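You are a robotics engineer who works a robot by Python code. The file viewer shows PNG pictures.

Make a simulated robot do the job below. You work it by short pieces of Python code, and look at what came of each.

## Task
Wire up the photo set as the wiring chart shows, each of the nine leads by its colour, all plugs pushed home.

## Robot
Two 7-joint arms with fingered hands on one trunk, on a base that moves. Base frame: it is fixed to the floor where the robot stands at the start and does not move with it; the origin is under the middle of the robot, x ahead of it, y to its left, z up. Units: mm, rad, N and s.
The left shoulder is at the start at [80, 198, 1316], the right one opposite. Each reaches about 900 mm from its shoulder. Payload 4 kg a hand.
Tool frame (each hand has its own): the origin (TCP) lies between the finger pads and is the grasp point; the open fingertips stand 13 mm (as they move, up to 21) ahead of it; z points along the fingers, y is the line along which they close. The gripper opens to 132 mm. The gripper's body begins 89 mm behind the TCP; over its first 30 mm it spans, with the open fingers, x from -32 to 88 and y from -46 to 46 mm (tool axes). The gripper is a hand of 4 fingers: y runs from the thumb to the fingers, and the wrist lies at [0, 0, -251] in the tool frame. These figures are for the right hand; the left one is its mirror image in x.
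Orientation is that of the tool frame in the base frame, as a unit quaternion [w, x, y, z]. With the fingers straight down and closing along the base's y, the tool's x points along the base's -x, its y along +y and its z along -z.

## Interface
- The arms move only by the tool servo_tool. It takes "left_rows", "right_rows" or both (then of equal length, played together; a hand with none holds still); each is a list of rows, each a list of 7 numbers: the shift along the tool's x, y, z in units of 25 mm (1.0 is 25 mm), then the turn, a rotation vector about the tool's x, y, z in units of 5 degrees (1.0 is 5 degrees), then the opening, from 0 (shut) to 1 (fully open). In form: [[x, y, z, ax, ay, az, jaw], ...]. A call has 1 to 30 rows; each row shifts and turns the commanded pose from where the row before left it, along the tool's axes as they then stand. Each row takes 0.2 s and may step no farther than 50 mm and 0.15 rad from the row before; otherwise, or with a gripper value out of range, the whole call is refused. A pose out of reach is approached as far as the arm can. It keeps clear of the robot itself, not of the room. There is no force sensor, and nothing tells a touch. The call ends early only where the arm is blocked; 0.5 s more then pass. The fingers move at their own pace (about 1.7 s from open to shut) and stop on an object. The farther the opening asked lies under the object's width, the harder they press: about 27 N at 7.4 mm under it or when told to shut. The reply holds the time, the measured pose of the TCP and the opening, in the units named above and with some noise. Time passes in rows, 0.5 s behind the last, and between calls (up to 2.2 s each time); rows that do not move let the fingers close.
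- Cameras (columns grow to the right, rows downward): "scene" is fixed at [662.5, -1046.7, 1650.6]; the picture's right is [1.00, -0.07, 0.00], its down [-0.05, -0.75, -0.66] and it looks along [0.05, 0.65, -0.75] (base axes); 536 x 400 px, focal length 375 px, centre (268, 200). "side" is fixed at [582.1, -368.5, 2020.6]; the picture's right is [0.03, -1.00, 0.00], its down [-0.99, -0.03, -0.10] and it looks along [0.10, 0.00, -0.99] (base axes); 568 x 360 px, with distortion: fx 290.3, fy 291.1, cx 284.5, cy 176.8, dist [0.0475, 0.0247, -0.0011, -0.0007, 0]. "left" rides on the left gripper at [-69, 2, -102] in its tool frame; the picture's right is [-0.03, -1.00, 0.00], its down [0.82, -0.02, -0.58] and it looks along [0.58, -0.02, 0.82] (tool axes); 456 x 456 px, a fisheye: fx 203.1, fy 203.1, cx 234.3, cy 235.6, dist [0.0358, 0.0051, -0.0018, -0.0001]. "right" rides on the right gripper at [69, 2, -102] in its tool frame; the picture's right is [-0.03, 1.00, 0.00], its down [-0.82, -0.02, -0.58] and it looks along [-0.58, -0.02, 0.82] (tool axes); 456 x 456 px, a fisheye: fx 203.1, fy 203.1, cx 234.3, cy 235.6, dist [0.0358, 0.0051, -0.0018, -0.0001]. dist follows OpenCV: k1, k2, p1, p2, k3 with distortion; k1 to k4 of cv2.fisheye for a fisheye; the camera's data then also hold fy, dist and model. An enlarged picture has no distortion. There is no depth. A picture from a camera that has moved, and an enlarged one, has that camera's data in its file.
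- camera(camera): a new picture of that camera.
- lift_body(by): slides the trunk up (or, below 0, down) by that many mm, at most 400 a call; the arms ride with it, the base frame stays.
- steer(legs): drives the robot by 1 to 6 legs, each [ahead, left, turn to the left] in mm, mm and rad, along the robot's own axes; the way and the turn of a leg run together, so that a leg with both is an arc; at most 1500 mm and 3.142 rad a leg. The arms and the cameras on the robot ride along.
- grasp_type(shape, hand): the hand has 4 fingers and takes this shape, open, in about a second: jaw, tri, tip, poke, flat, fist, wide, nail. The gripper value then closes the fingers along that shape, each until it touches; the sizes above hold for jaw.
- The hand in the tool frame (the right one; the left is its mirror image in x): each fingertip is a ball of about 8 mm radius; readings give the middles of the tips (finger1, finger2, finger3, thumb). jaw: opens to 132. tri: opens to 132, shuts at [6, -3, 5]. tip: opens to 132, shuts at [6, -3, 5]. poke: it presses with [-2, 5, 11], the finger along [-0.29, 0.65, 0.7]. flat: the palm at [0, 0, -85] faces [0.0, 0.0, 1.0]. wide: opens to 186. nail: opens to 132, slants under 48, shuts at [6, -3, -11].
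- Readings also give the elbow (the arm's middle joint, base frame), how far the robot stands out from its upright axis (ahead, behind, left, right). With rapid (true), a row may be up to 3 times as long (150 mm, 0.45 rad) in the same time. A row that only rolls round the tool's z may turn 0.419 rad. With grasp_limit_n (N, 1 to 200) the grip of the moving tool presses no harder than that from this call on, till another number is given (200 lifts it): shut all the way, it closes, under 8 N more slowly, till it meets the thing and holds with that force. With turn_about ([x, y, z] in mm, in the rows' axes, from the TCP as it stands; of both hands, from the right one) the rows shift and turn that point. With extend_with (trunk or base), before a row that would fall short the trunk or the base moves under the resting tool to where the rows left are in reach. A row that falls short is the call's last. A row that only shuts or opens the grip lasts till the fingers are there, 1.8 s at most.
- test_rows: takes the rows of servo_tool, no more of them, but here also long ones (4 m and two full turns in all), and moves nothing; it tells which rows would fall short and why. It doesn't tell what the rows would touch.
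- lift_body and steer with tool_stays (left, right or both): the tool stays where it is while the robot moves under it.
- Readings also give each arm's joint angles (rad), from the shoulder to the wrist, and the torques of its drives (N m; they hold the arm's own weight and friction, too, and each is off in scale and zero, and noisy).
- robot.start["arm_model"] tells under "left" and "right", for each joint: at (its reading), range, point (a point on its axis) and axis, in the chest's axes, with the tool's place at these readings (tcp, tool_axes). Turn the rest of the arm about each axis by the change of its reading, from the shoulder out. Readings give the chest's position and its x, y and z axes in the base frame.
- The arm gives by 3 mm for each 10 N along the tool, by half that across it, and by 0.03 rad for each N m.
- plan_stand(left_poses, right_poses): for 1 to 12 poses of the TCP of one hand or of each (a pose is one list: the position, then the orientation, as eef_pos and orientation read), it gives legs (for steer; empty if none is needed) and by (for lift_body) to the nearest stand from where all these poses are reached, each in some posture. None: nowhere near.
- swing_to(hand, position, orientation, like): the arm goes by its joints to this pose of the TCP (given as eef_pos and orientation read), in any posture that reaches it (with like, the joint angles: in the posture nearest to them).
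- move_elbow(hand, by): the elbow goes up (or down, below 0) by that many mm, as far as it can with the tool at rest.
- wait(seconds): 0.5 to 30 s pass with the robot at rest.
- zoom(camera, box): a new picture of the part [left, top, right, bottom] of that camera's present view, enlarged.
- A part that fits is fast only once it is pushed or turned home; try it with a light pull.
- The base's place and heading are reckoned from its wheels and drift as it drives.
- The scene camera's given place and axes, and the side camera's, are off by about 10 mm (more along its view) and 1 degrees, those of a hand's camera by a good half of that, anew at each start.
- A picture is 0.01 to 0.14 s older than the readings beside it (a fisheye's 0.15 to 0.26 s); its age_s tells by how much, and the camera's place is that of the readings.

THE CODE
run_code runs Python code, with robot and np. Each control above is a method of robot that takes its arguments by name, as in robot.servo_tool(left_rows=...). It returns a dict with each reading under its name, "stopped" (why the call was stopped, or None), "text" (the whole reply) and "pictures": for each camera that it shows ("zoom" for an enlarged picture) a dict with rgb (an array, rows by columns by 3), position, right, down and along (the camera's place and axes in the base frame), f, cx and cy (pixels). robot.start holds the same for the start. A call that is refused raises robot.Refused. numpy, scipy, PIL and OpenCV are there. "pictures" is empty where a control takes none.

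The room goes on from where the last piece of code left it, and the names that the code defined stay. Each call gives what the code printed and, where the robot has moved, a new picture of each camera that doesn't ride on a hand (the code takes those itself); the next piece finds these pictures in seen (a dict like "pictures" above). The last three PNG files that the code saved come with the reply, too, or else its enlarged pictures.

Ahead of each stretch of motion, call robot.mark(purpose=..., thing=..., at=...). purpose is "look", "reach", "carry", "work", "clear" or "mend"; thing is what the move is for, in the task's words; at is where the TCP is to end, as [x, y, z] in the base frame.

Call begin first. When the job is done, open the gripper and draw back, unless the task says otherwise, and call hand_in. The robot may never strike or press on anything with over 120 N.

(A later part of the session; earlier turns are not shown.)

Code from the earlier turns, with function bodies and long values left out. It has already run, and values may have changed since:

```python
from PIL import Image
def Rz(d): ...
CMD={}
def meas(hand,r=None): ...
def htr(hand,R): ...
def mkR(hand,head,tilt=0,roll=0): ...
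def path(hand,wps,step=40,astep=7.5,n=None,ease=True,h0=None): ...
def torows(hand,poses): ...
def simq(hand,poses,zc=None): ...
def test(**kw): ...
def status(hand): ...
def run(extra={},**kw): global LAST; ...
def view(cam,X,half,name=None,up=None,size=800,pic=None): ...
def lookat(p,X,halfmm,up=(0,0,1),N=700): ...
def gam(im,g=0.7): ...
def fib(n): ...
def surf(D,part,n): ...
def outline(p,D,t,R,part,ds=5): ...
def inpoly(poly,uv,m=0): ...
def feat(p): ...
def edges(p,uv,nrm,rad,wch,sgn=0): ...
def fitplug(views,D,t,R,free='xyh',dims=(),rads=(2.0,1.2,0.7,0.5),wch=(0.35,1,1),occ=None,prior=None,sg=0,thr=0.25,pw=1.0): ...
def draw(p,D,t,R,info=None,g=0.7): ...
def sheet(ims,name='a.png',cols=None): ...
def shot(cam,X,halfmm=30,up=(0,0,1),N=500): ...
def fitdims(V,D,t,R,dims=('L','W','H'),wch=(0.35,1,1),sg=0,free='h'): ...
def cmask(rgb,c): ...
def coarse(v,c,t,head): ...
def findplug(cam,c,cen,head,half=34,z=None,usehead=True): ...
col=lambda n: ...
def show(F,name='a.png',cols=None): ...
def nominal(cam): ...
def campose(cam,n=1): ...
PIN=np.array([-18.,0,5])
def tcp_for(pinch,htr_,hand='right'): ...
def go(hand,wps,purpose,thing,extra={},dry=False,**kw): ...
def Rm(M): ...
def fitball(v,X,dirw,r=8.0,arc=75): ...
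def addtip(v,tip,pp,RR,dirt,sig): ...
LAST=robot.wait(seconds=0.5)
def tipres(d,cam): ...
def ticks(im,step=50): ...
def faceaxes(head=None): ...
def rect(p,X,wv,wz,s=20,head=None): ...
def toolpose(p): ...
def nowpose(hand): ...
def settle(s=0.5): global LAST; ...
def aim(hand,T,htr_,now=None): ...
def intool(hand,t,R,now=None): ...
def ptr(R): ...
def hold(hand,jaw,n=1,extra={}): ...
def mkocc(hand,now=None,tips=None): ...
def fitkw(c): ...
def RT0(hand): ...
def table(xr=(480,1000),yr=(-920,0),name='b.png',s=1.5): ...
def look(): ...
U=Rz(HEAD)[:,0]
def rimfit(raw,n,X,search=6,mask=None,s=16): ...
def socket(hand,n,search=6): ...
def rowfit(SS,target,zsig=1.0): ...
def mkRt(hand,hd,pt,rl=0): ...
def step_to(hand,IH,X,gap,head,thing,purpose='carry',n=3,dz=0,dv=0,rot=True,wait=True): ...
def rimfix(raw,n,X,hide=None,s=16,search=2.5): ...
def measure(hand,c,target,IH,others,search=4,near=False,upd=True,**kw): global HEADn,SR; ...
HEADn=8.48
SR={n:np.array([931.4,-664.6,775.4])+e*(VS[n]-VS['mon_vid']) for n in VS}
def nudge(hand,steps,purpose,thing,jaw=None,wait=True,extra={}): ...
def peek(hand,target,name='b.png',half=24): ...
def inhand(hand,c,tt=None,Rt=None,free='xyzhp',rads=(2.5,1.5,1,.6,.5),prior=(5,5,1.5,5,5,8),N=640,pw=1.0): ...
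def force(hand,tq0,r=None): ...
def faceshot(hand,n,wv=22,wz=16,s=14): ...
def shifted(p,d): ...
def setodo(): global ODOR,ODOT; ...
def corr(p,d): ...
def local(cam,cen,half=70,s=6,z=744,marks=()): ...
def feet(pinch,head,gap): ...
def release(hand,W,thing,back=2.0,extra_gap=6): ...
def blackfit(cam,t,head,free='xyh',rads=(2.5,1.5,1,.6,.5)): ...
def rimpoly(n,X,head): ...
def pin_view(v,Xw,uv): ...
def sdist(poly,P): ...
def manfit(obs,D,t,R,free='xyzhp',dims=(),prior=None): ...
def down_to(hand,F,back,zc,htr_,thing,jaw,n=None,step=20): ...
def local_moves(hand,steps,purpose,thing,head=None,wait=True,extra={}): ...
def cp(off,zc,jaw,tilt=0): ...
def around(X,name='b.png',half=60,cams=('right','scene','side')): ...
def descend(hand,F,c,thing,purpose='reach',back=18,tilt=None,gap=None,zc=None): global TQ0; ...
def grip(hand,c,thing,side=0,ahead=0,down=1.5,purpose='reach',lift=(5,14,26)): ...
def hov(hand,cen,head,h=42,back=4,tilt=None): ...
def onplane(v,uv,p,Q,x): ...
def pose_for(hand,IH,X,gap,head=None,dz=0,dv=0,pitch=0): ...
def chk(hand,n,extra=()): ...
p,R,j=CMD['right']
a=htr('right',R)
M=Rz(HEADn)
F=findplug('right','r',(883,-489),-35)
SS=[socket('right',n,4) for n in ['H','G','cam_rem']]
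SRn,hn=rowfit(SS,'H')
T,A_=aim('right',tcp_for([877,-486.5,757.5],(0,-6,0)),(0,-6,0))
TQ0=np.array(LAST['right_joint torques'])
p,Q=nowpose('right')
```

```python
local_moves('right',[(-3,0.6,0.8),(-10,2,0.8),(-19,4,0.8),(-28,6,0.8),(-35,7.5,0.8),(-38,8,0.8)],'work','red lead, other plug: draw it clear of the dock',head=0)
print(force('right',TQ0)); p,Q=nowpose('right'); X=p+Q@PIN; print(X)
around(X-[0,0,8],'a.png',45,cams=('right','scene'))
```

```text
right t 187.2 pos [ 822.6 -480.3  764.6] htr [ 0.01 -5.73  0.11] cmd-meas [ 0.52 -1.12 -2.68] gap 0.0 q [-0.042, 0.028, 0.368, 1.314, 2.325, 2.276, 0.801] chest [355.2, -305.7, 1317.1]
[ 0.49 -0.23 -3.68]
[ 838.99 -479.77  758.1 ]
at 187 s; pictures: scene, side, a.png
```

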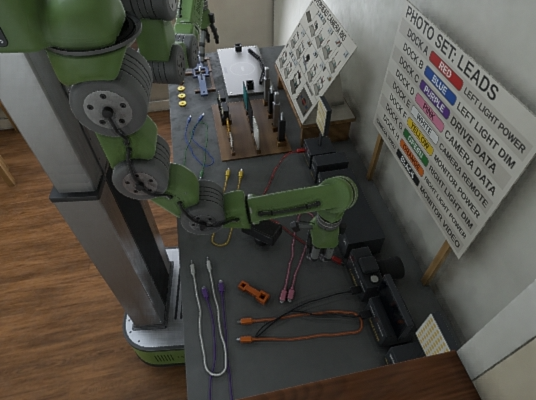

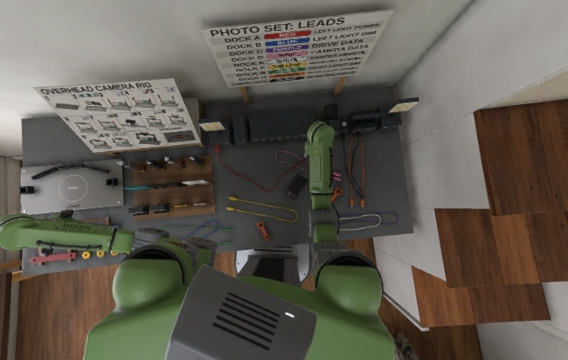

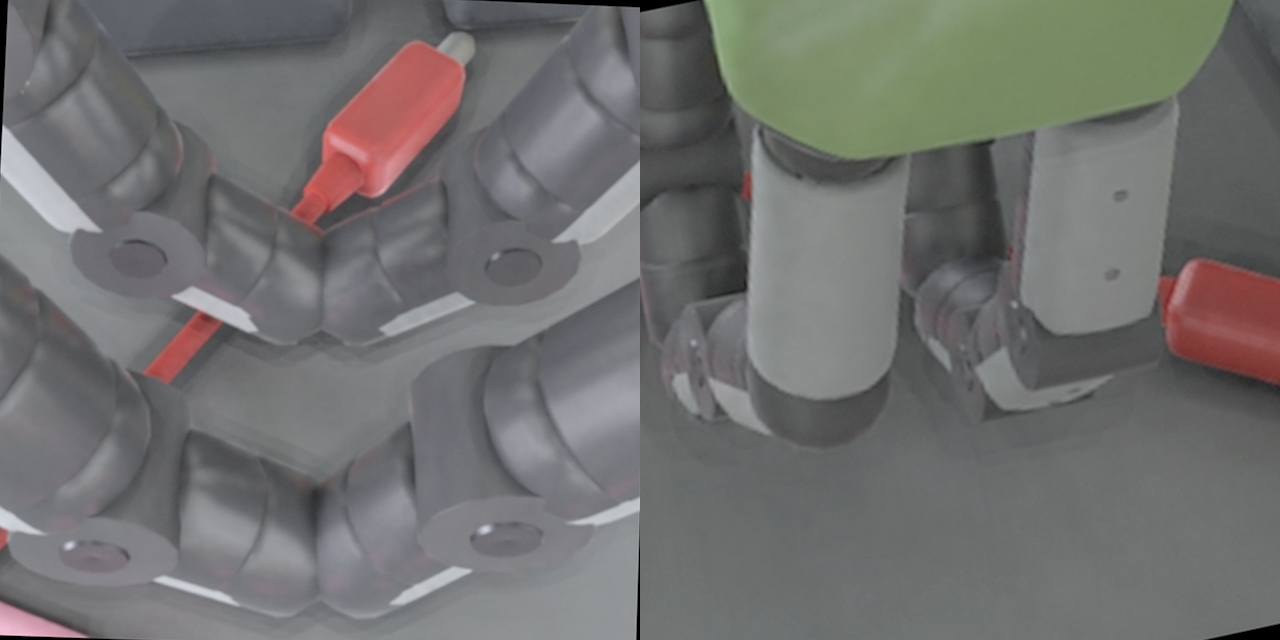

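```python
F=findplug('right','r',(877,-491),-38); print(F['cen'],F['head'],F['inf']['rms'])
print('pinch from face',(SR['H']-(F['t']+F['R']@[-18,0,0]))@Rz(HEADn))
show([F]); Image.fromarray(gam(local('right',(865,-475),70,6),0.55)).save('b.png')
```

```text
[ 880.66 -492.02  746.  ] -35.78192141711202 0.07472194049543478
pinch from face [28.42 21.57 28.46]
at 187 s; pictures: a.png, b.png
```

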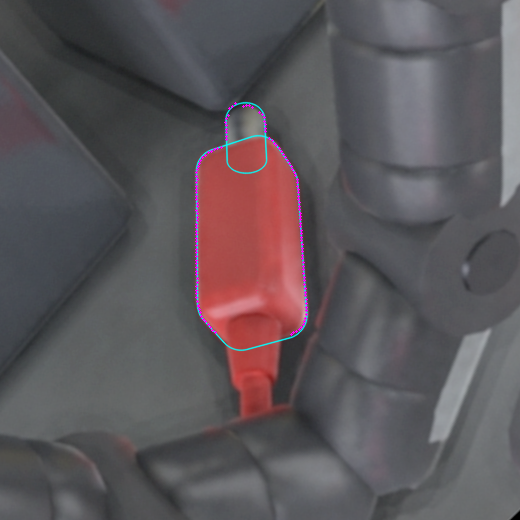

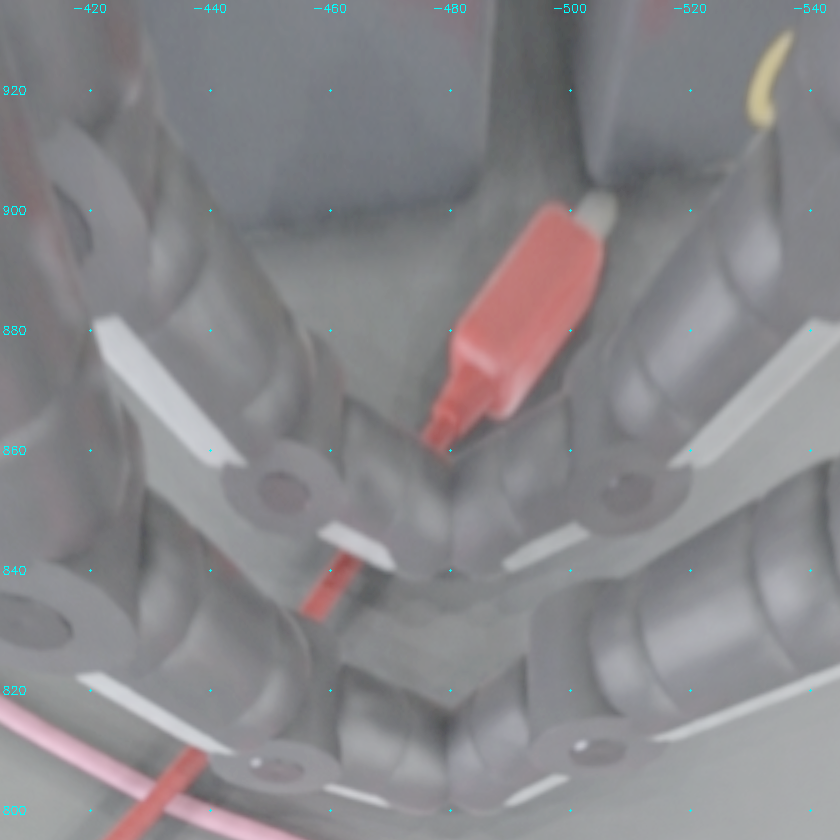

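```python
P_=(F['t']+F['R']@[-14.5,0,0]); print(P_); j=22.5/132
p,R,_=CMD['right']
T,A_=aim('right',tcp_for([P_[0],P_[1],766],(0,-8,0)),(0,-8,0))
go('right',[(p+[6,-2,8],(0,-6.5,0),0.08),(T+[-14,3,2],A_,j),(T,A_,j)],'mend','red lead, other plug',step=12); settle()
F=findplug('right','r',F['cen'],F['head']); print(F['cen'],F['head'],F['inf']['rms']); p,Q=nowpose('right'); print(p+Q@PIN,LAST['right_fingertips'])
show([F]); around(np.array([880,-480,770.]),'b.png',60,cams=('right','scene'))
```

```text
[ 880.26 -491.72  746.  ]
right t 188.9 pos [ 864.6 -492.9  774.4] htr [-0.12 -7.8  -0.12] cmd-meas [ 0.07 -0.48 -3.89] gap 22.1 q [-0.009, 0.211, 0.328, 1.136, 2.318, 2.276, 0.768] chest [357.2, -305.8, 1316.5]
[ 880.64 -490.73  746.  ] -35.78038732303264 0.06974063425223381
[ 879.78 -492.15  766.01] [[17.7, 19.0, 5.5], [-17.7, 19.2, 5.0], [-18.2, -18.8, 4.7], [19.4, -19.0, 5.1]]
at 189 s; pictures: scene, side, a.png, b.png
```

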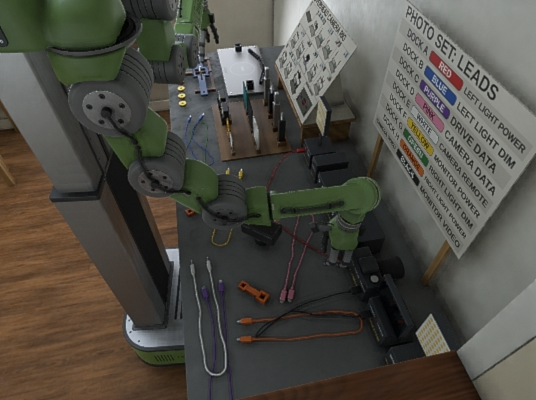

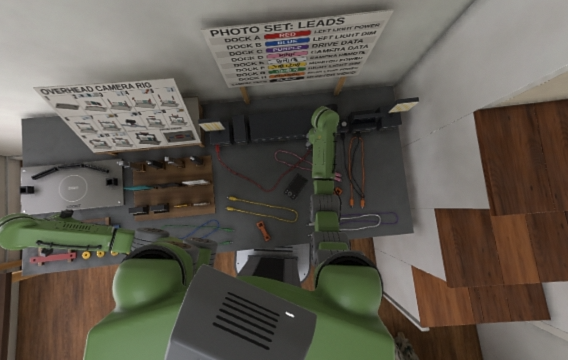

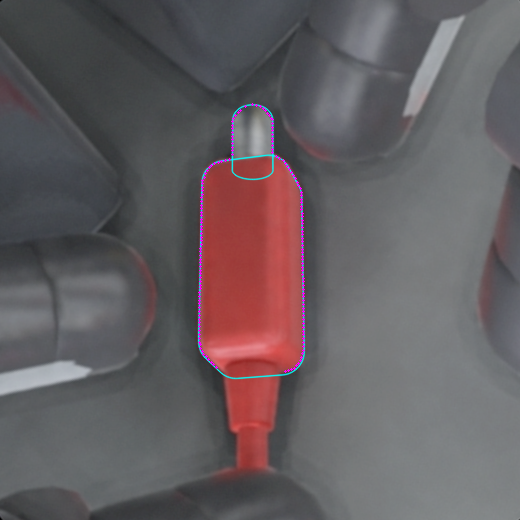

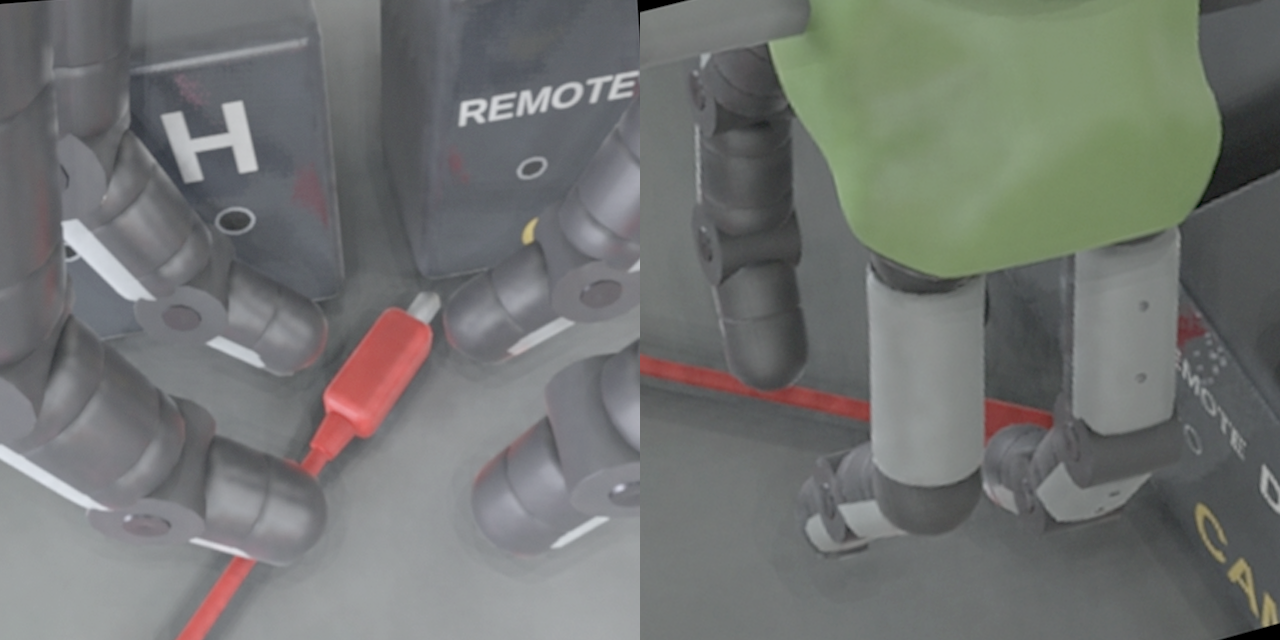

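```python
TQ0=np.array(LAST['right_joint torques'])
local_moves('right',[(0.3,1.2,-7),(0.3,1.2,-13),(0.3,1.2,-17)],'mend','red lead, other plug',head=0)
print(force('right',TQ0)); p,Q=nowpose('right'); print(p+Q@PIN,LAST['right_fingertips'])
around(np.array([872,-488,750.]),'a.png',42,cams=('right','scene'))
```

```text
right t 190.8 pos [ 864.3 -490.8  757. ] htr [ 0.   -7.57  0.  ] cmd-meas [ 0.67 -1.38 -3.49] gap 22.2 q [-0.014, 0.229, 0.283, 1.119, 2.37, 2.194, 0.824] chest [356.8, -305.6, 1316.5]
[ 0.28 -0.44 -3.5 ]
[ 880.45 -489.23  749.73] [[17.7, 19.0, 5.5], [-17.7, 19.2, 5.0], [-18.2, -18.8, 4.7], [19.4, -19.0, 5.1]]
at 191 s; pictures: scene, side, a.png
```

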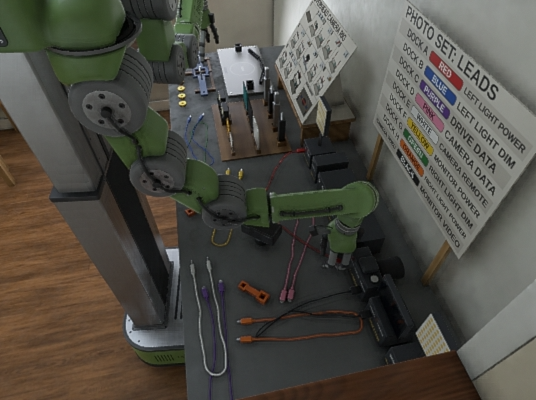

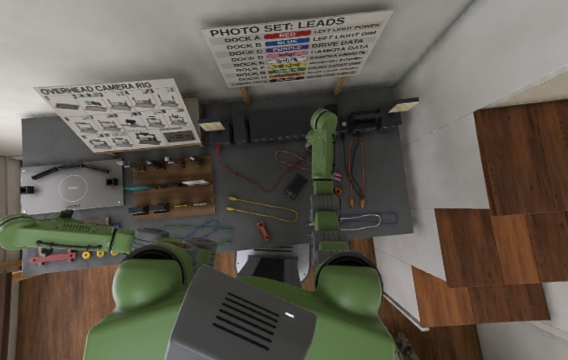

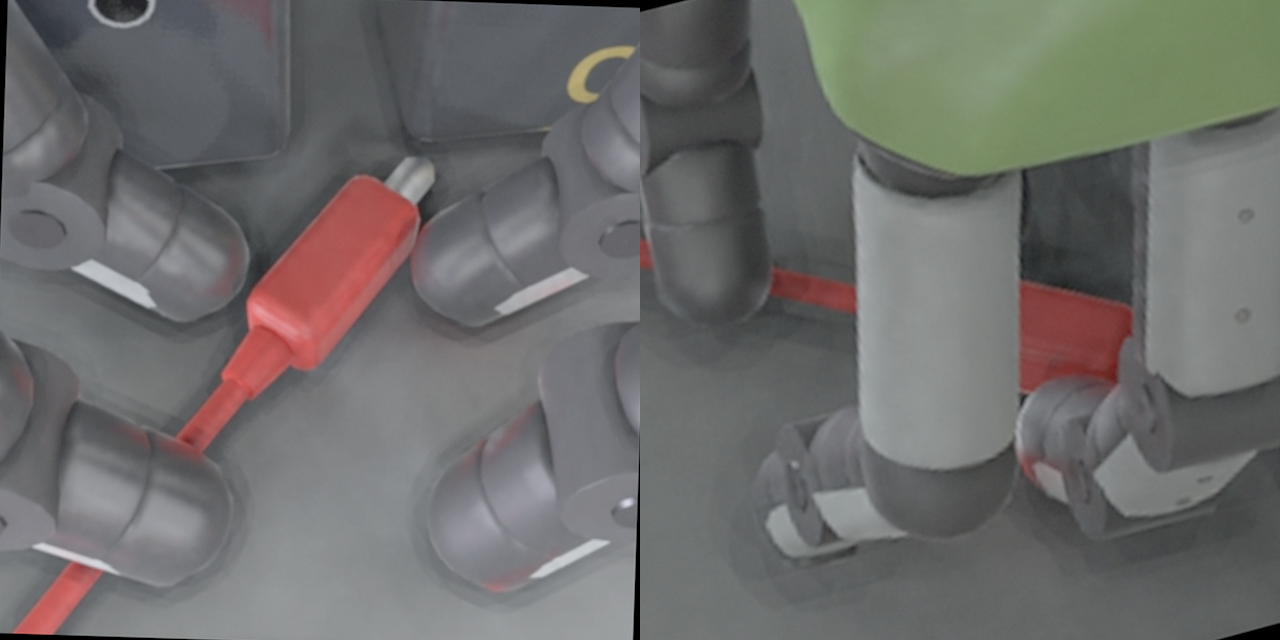

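```python
local_moves('right',[(0,0,0.3,14/132),(0,0,0.3,6/132),(0,0,0.3,6/132)],'mend','red lead, other plug',head=0)
print(force('right',TQ0),LAST['right_fingertips'])
around(np.array([872,-488,750.]),'a.png',42,cams=('right','scene'))
```

```text
right t 197.3 pos [ 862.7 -490.7  756.3] htr [-0.13 -7.8  -0.24] cmd-meas [ 2.27 -1.48 -2.49] gap 14.3 q [-0.014, 0.23, 0.281, 1.115, 2.368, 2.197, 0.824] chest [357.2, -305.8, 1316.5]
[ 0.43  0.17 -0.33] [[18.1, 3.0, 0.9], [-18.5, 11.3, 1.7], [-18.0, -10.3, 2.0], [19.5, -5.5, 1.4]]
at 199 s; pictures: scene, side, a.png
```

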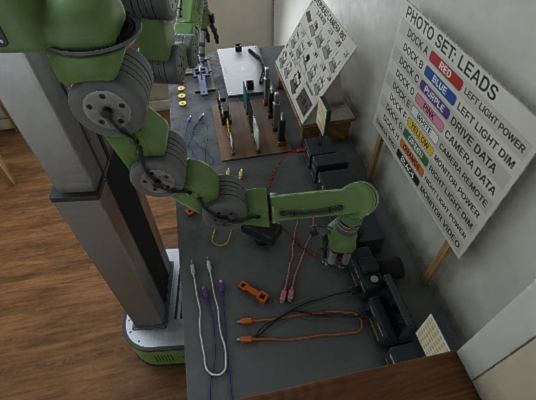

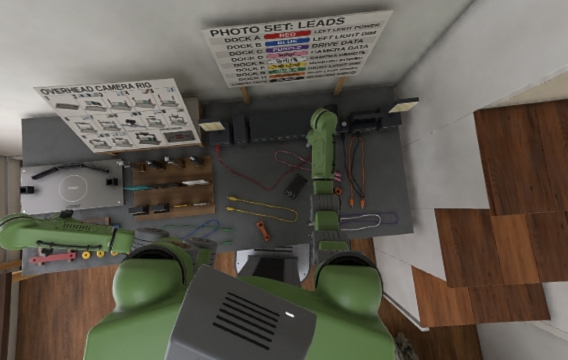

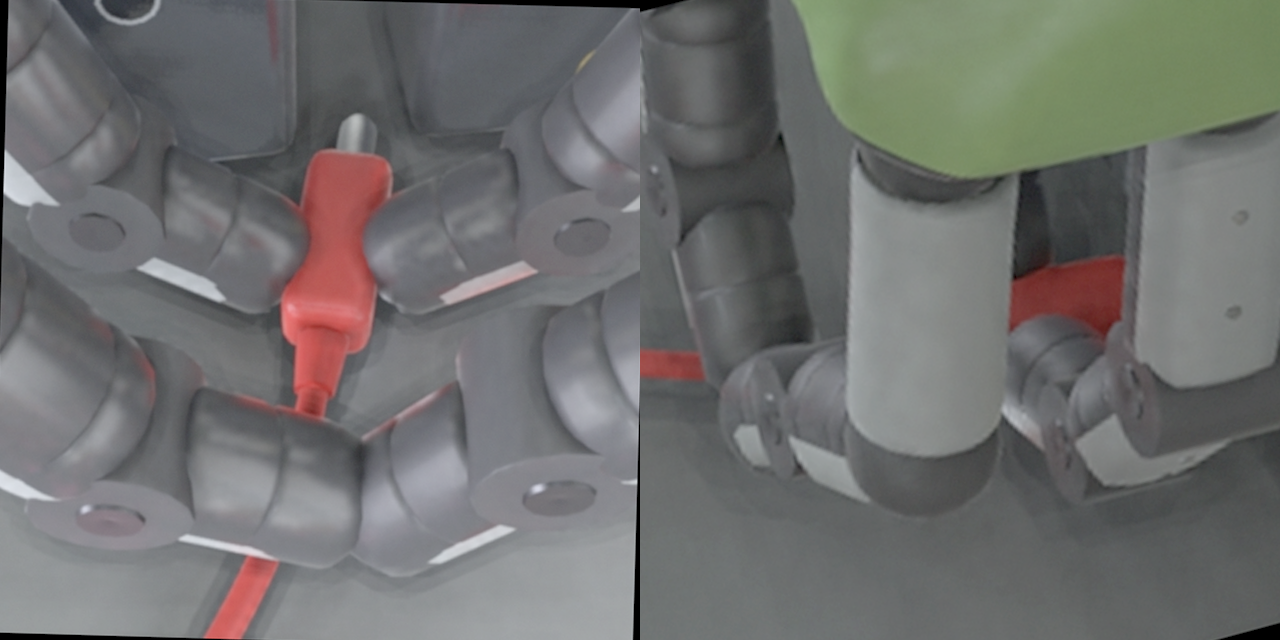

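```python
local_moves('right',[(-3,0,4),(-12,3,14),(-26,8,24),(-36,14,30),(-36,14,30,0.0)],'carry','red lead, other plug',head=0)
print(LAST['right_fingertips'])
IH=inhand('right','r',np.array([-36,0,5.0]),mkRt('right',-7,8),prior=(5,5,3,8,8,8))
sheet([draw(IH['v'],IH['D'],IH['t'],IH['R'],IH['inf'],0.6),gam(shot('scene',IH['t']+[-25,0,0],55,(0,0,1),N=640)['rgb'],0.55)],'a.png')
```

```text
right t 206.2 pos [ 828.  -478.1  784.2] htr [-0.13 -7.8  -0.24] cmd-meas [ 0.97 -0.08 -0.39] gap 13.3 q [-0.049, 0.054, 0.421, 1.272, 2.238, 2.4, 0.724] chest [357.0, -305.7, 1316.5]
[[18.1, 3.0, 0.9], [-17.7, 11.0, 3.1], [-18.1, -9.6, 1.7], [19.5, -5.5, 1.4]]
in hand [-35.9   -2.07   5.27] hpr [-8.11  5.34  0.1 ] sd [0.4  0.07 0.49 0.22 0.98] rms 0.055 82
at 208 s; pictures: scene, side, a.png
```

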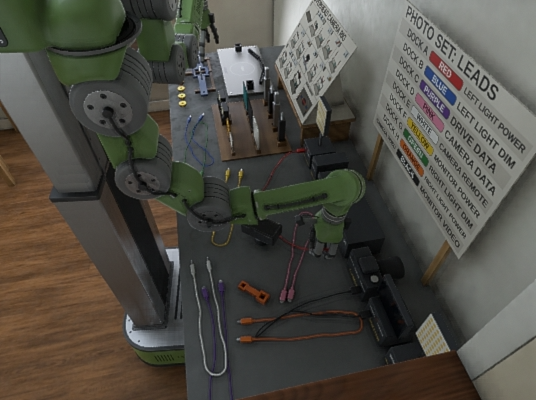

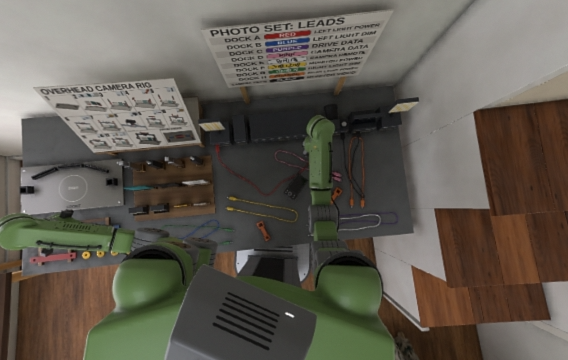

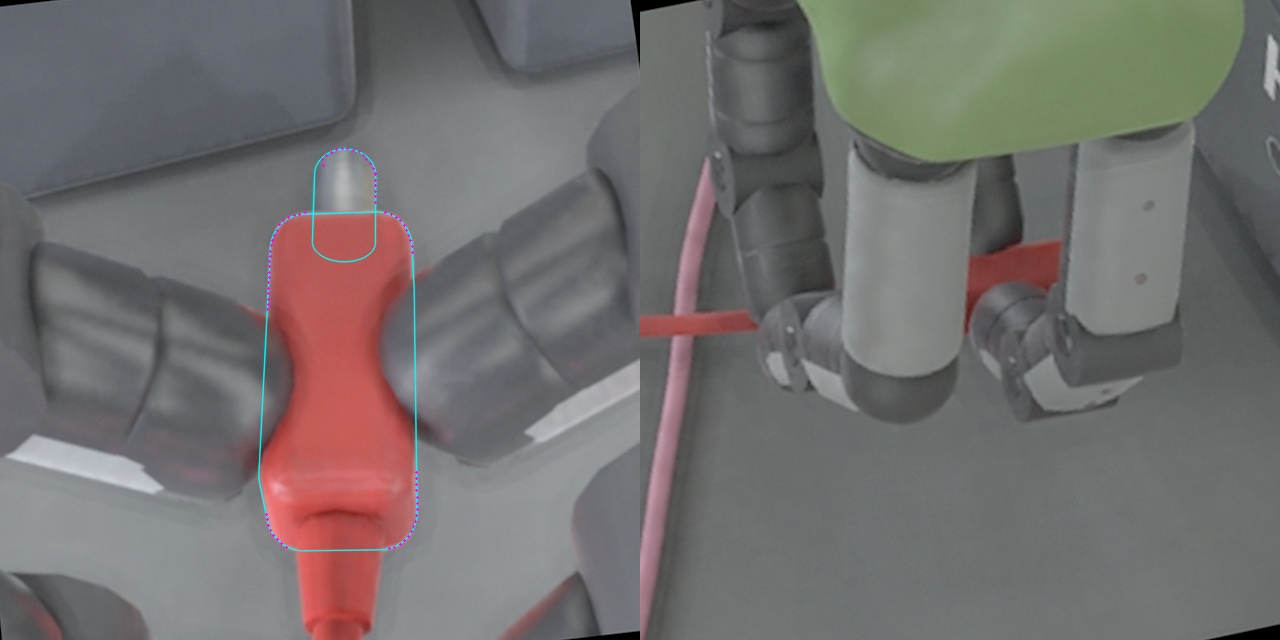

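```python
T2,A2=pose_for('right',IH,SR['A'],16); print(T2,A2)
go('right',[(np.array([806,-340,800.]),(10,-6,0),0),(T2+[-6,-12,4],A2,0),(T2,A2,0)],'carry','red lead plug to dock A',step=36); settle()
IH=measure('right','r','A',IH,['B','C','drive','D'],rads=(2,1.2,.7,.5,.4))
table(xr=(420,940),yr=(-720,60),s=1.7)
```

```text
[ 806.95 -240.18  783.15] [16.82 -5.3   0.65]
right t 212.9 pos [ 806.5 -237.5  783. ] htr [16.83 -5.28  0.32] cmd-meas [ 0.45 -2.68  0.15] gap 13.3 q [-0.59, 0.297, 0.262, 1.134, 2.384, 2.224, 1.096] chest [356.5, -304.2, 1317.6]
in hand [-35.84  -1.64   4.97] hpr [-7.09  5.48  0.01] sd [0.39 0.07 0.47 0.22 1.  ] rms 0.056 87
[('A', 0.91, [7.76, 7.8])]
row [ 867.5  -228.58  775.  ] head 8.45 roll 0.0 sd [0.99 0.19 1.   1.   0.2 ] res [0.0]
socket-tip (u,v,z) [16.57 -4.06 -1.79] plug hpr [ 1.18  0.27 -0.4 ] hand [16.71 -5.22  0.23]
at 221 s; pictures: scene, side, a.png, b.png
```

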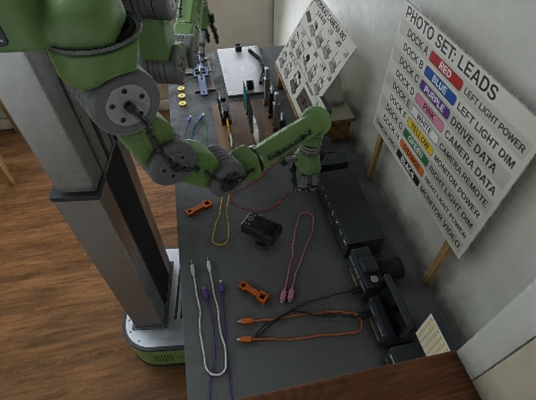

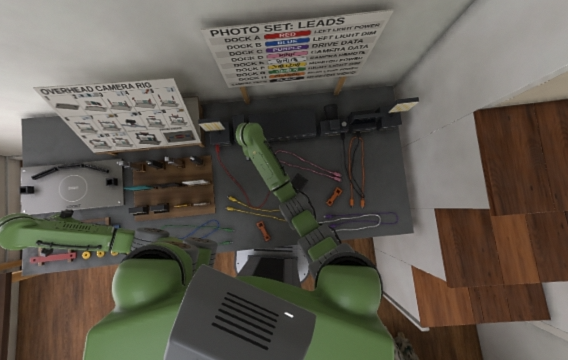

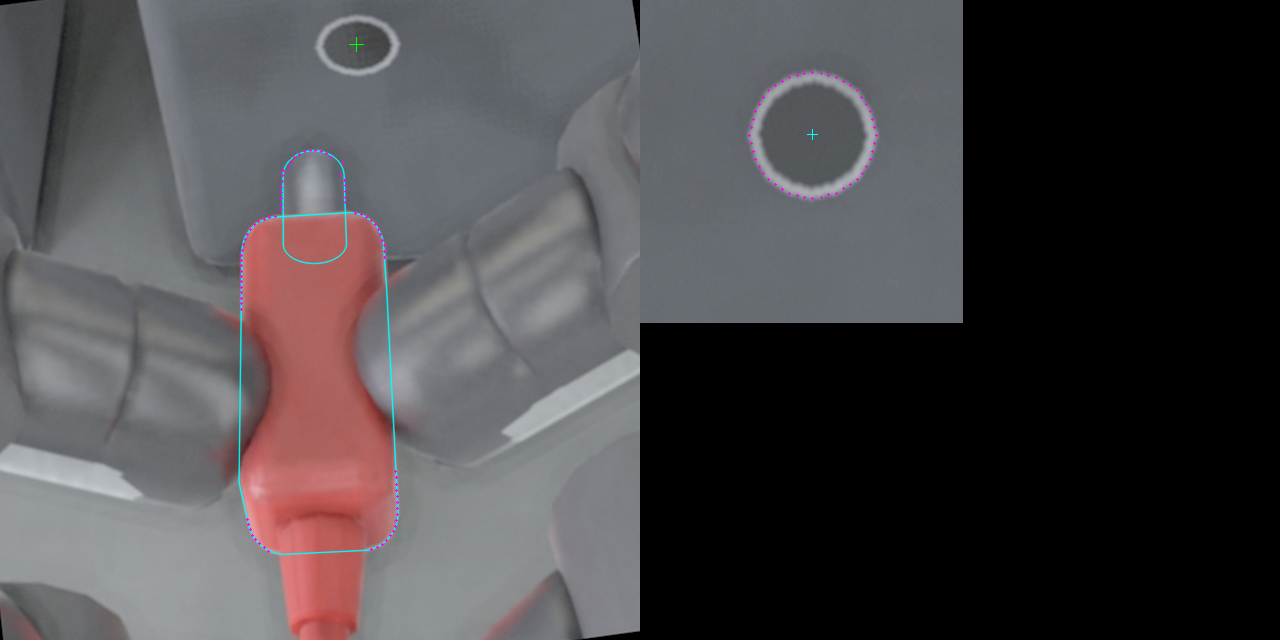

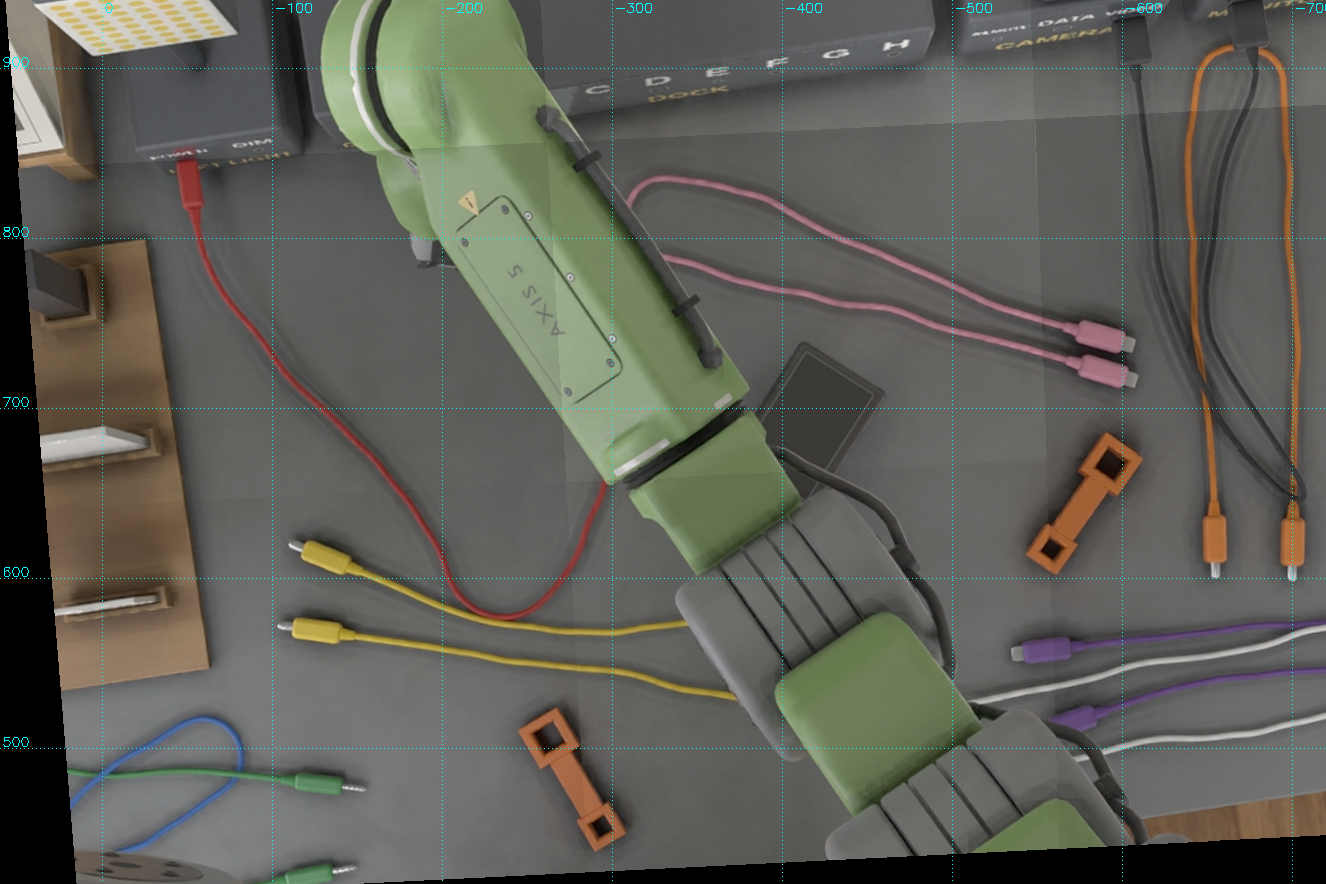

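```python
step_to('right',IH,SR['A'],4,HEADn,'red lead plug to dock A')
IH=measure('right','r','A',IH,['B','C','drive','D','E','F','G','H','l_dim'],near=True)
```

```text
moved by [12.88 -1.33 -1.6 ] to htr [15.68 -5.52  1.08]
in hand [-36.43  -1.65   5.1 ] hpr [-6.98  8.15  0.  ] sd [0.37 0.07 0.49 0.23 1.27] rms 0.065 84
[('A', 1, [7.85, 7.94]), ('E', 0.95, [6.11, 6.05]), ('F', 0.95, [8.27, 8.15]), ('H', 0.95, [8.36, 8.11])]
row [ 865.94 -229.05  775.79] head 8.48 roll -0.05 sd [0.4  0.1  0.44 0.14 0.14] res [0.0, 0.1, 0.3, 0.3]
socket-tip (u,v,z) [ 4.61 -0.13  0.42] plug hpr [0.25 2.8  0.12] hand [15.75 -5.29  0.77]
at 231 s; pictures: scene, side, a.png
```

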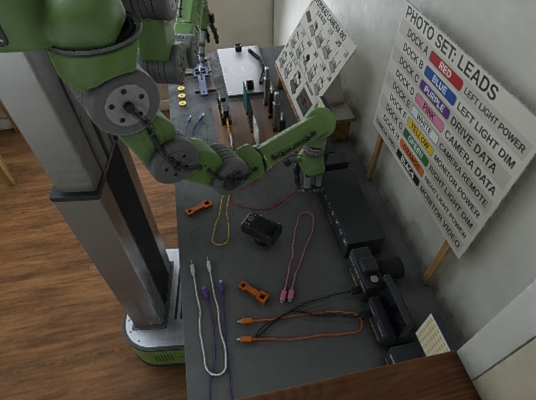

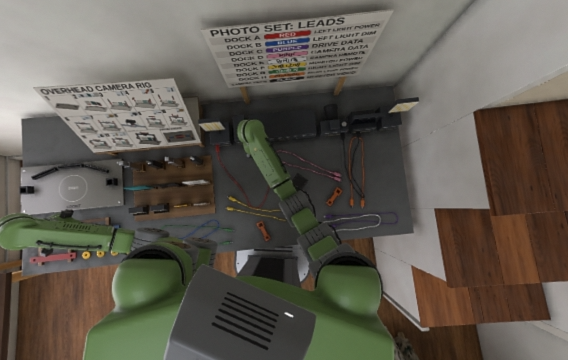

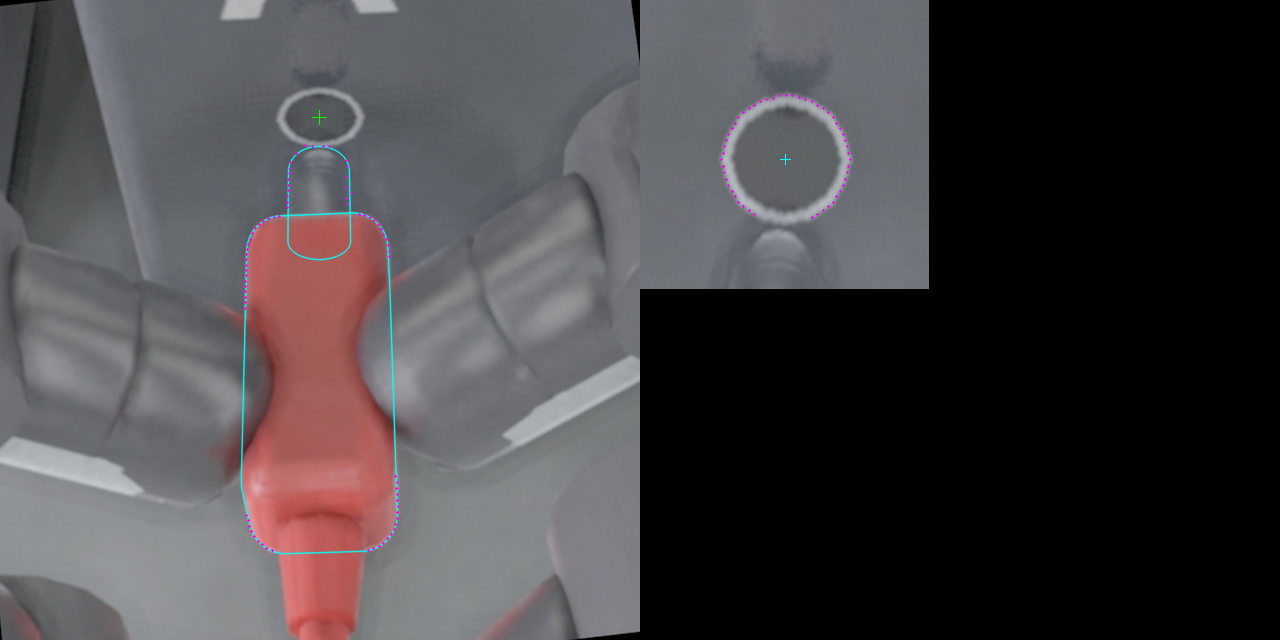

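```python
TQ0=np.array(LAST['right_joint torques'])
nudge('right',[(2.5,-0.1,0.4),(5,-0.1,0.4),(7.5,-0.1,0.4),(10,-0.1,0.4)],'work','red lead plug into dock A')
chk('right','A')
```

```text
right t 233.3 pos [ 827.3 -238.1  783.7] htr [15.81 -5.34  0.74] cmd-meas [ 2.43 -2.03 -1.75] gap 13.3 q [-0.56, 0.365, 0.227, 1.072, 2.423, 2.176, 1.112] chest [355.4, -305.0, 1316.6]
torq [0.35, 15.94, 11.68, 5.46, -0.42, -0.59, -0.1] tips [[18.1, 3.0, 0.9], [-17.7, 11.0, 3.1], [-18.1, -9.6, 1.7], [19.5, -5.5, 1.4]]
force [ 5.02  0.24 -0.55]
at 235 s; pictures: scene, side, a.png
```

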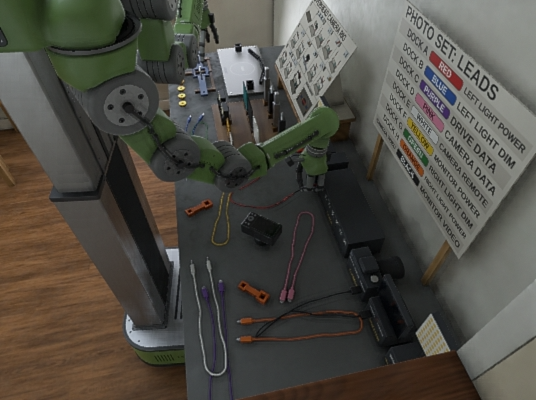

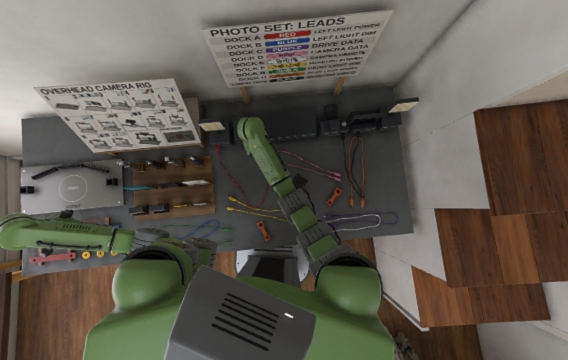

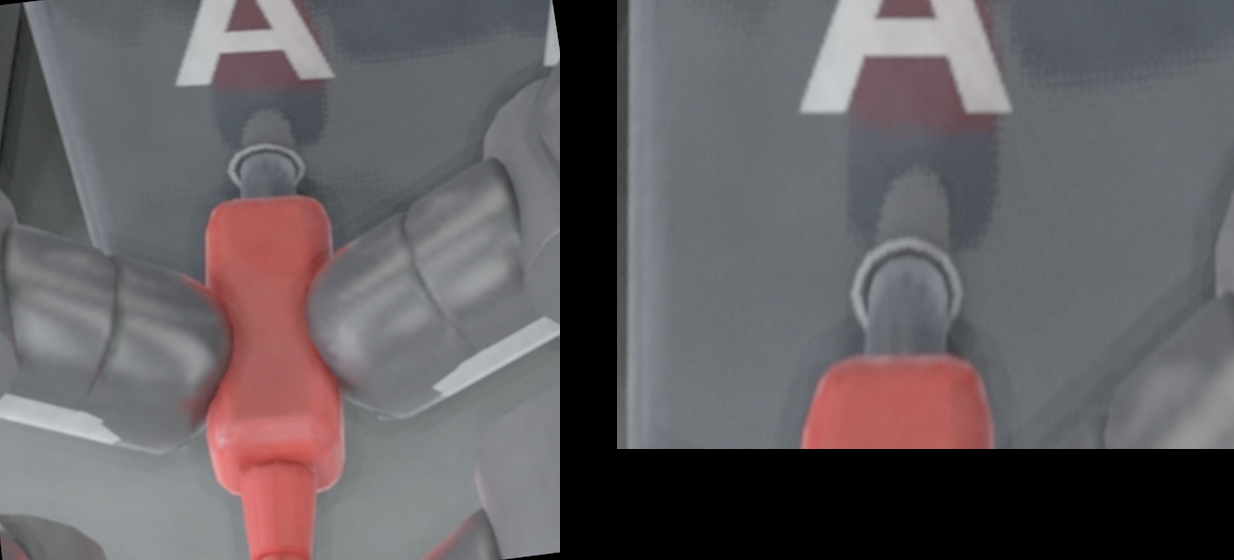

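```python
nudge('right',[(2.5,0,0),(5,0,0),(7.5,0,0),(10,0,0),(12.5,0,0),(14.5,0,0)],'work','red lead plug into dock A')
chk('right','A')
```

```text
right t 237.2 pos [ 834.2 -237.1  783.5] htr [15.35 -5.66  0.88] cmd-meas [ 9.88 -0.89 -1.55] gap 13.3 q [-0.552, 0.412, 0.202, 1.026, 2.443, 2.147, 1.126] chest [352.2, -304.7, 1318.0]
torq [2.44, 22.5, 16.38, 8.3, -1.88, -3.45, -0.27] tips [[18.1, 3.0, 0.9], [-17.7, 11.0, 3.1], [-18.1, -9.6, 1.7], [19.5, -5.5, 1.4]]
force [18.83  0.69 -1.95]
at 239 s; pictures: scene, side, a.png
```

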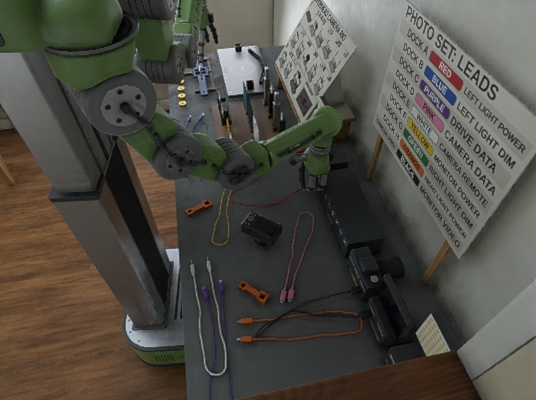

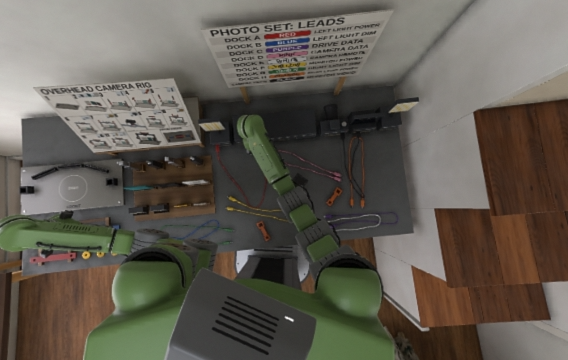

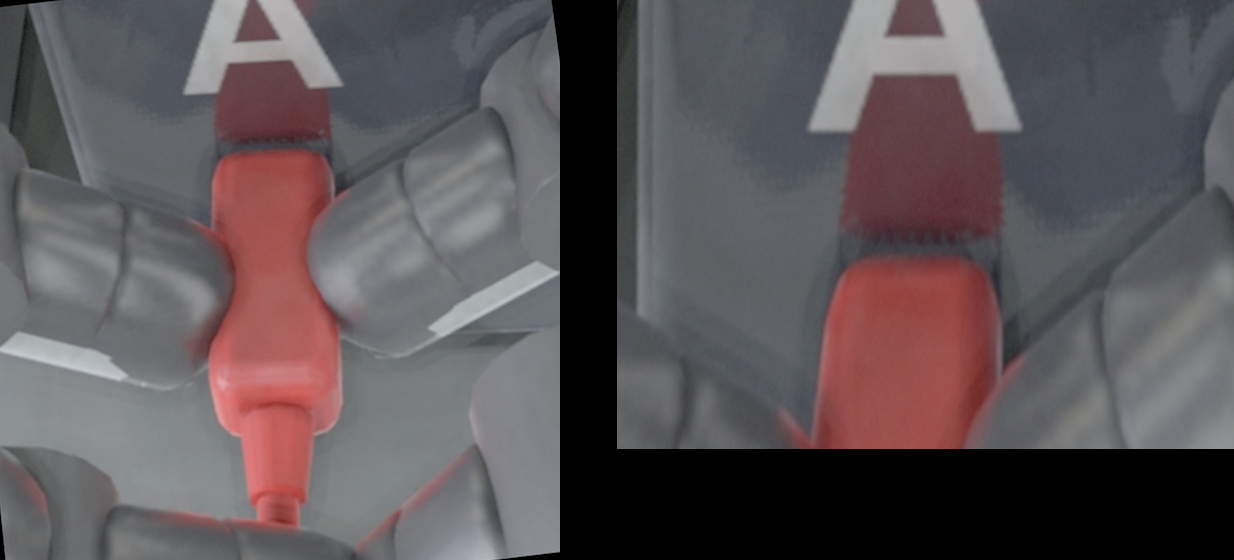

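```python
p,Q=nowpose('right'); print((SR['A']-p)@Rz(HEADn))
X=p+Q@[-28,-25,-15]
sheet([gam(shot('right',X,32,U,N=640)['rgb'],0.5),gam(shot('scene',X,40,(0,0,1),N=640)['rgb'],0.5)],'a.png')
I2=inhand('right','r',IH['tt']+[2,0,0],IH['Rt'],rads=(2,1.2,.7,.5,.4),prior=(5,5,2,5,5,8)); print((SR['A']-I2['t'])@Rz(HEADn),ptr(I2['R']))
```

```text
[34.09  2.45 -6.76]
in hand [-34.68  -1.06   4.71] hpr [-6.67  6.18 -0.04] sd [0.54 0.1  0.48 0.31 2.6 ] rms 0.049 64
[ 0.11 -0.68  1.21] [8.69 0.71 0.2 ]
at 243 s; pictures: a.png
```

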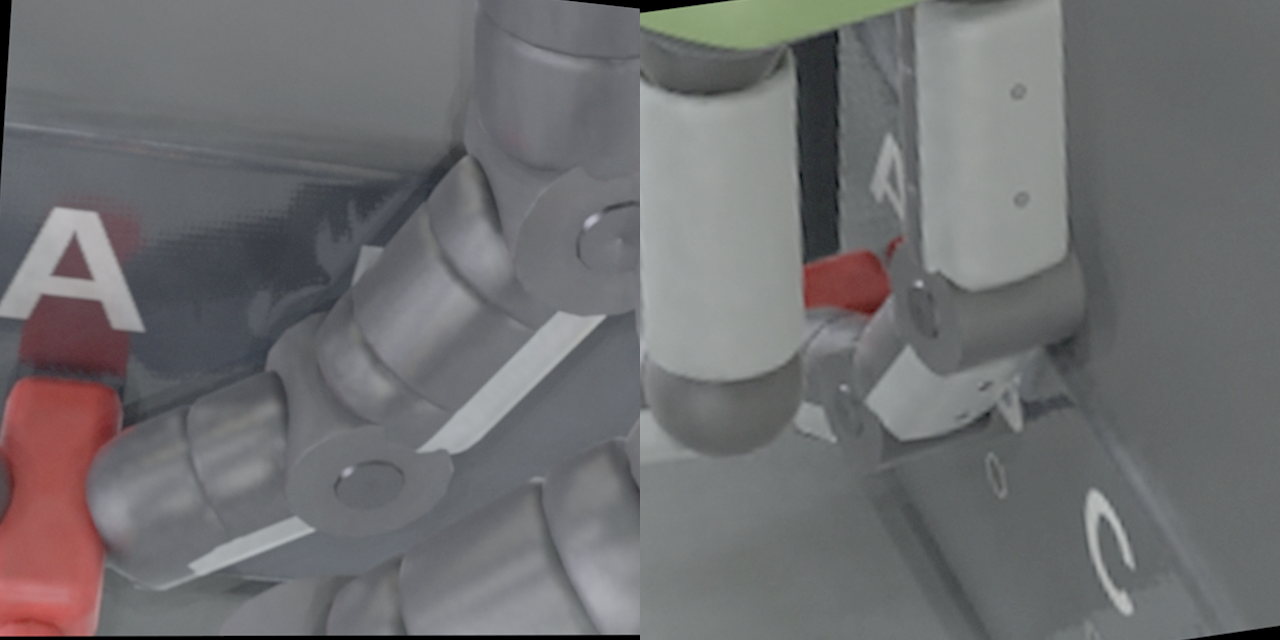

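```python
def turn_pinch(hand,dh,dt,du,purpose,thing,n=3,dr=0,dv=0,dz=0):
    p,R,j=CMD[hand]; a=htr(hand,R); pin=p+R@(PIN*([1,1,1] if hand=='right' else [-1,1,1])); P=[]
    for k in range(1,n+1):
        b=a+np.array([dh,dt,dr])*k/n; P.append((tcp_for(pin+Rz(HEADn)@[du,dv,dz]*k/n,b,hand),mkR(hand,*b),j))
    robot.mark(purpose=purpose,thing=thing,at=[float(x) for x in P[-1][0]]); run(**{hand:P}); settle(); status(hand); print(LAST[hand+'_joint torques'],LAST[hand+'_fingertips'])
turn_pinch('right',-5,1.5,1.5,'work','red lead plug into dock A')
chk('right','A')
```

```text
right t 245.3 pos [ 834.7 -235.5  782.8] htr [10.6  -4.28  0.97] cmd-meas [10.34 -0.82 -1.3 ] gap 13.0 q [-0.552, 0.4, 0.197, 1.054, 2.459, 2.122, 1.225] chest [351.7, -305.0, 1318.1]
[2.47, 21.22, 15.36, 7.13, -1.64, -3.64, -0.11] [[18.1, 3.0, 0.9], [-17.7, 11.0, 3.1], [-18.1, -9.6, 1.7], [19.5, -5.5, 1.4]]
force [19.96  1.96 -6.37]
at 247 s; pictures: scene, side, a.png
```

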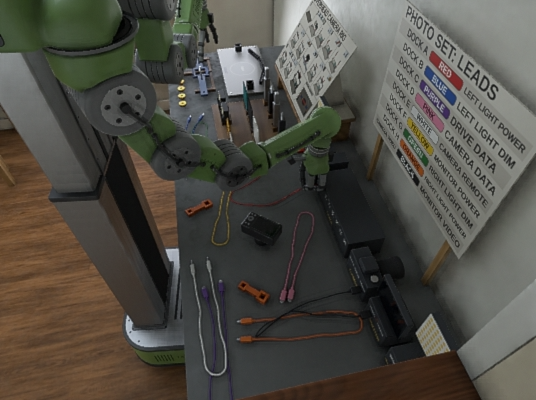

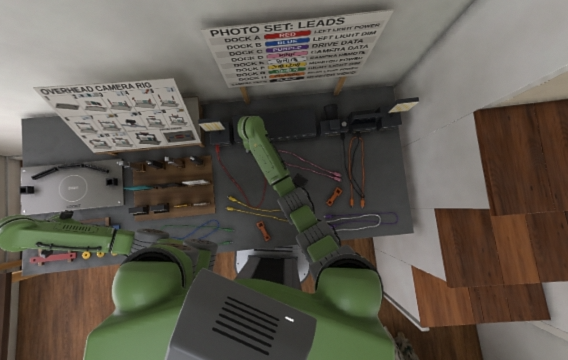

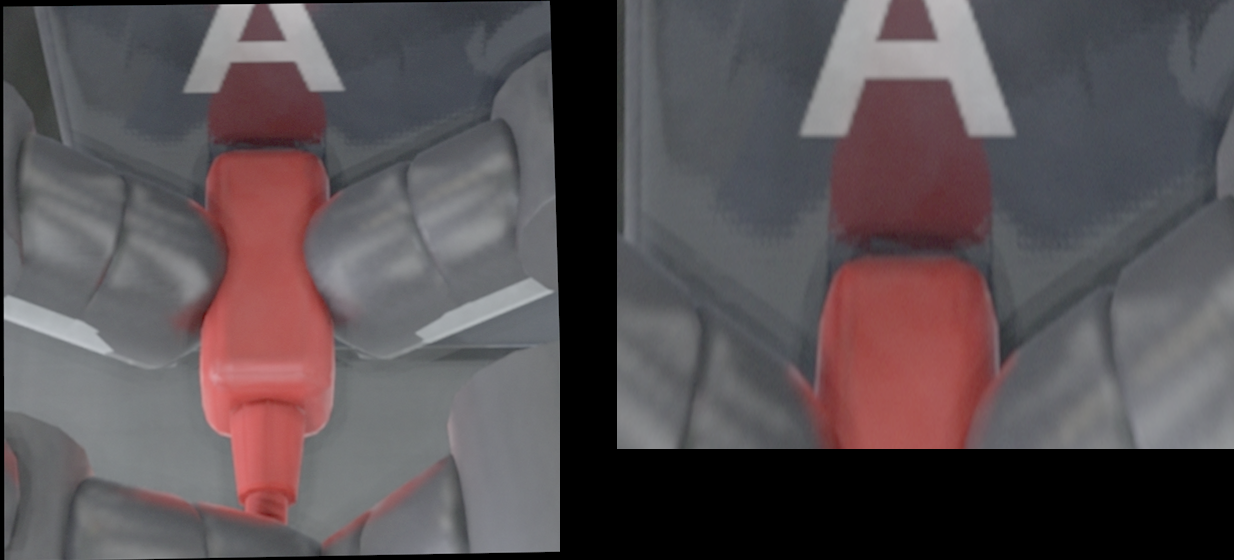

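```python
nudge('right',[(-4,0,0.3),(-8,0,0.6),(-11,0,0.8),(-13,0,0.8)],'work','red lead plug in dock A, light pull')
chk('right','A')
```

```text
right t 248.8 pos [ 833.5 -235.9  783.2] htr [10.71 -3.71  0.92] cmd-meas [-1.32 -2.34 -0.9 ] gap 11.0 q [-0.56, 0.36, 0.222, 1.096, 2.44, 2.145, 1.218] chest [357.3, -304.0, 1318.2]
torq [-1.34, 12.65, 9.71, 3.74, 0.55, 1.27, -0.04] tips [[18.1, 3.0, 0.9], [-17.7, 11.0, 3.1], [-17.5, -10.4, 3.3], [19.1, -6.0, 1.9]]
force [-3.74  0.31  1.2 ]
at 250 s; pictures: scene, side, a.png
```

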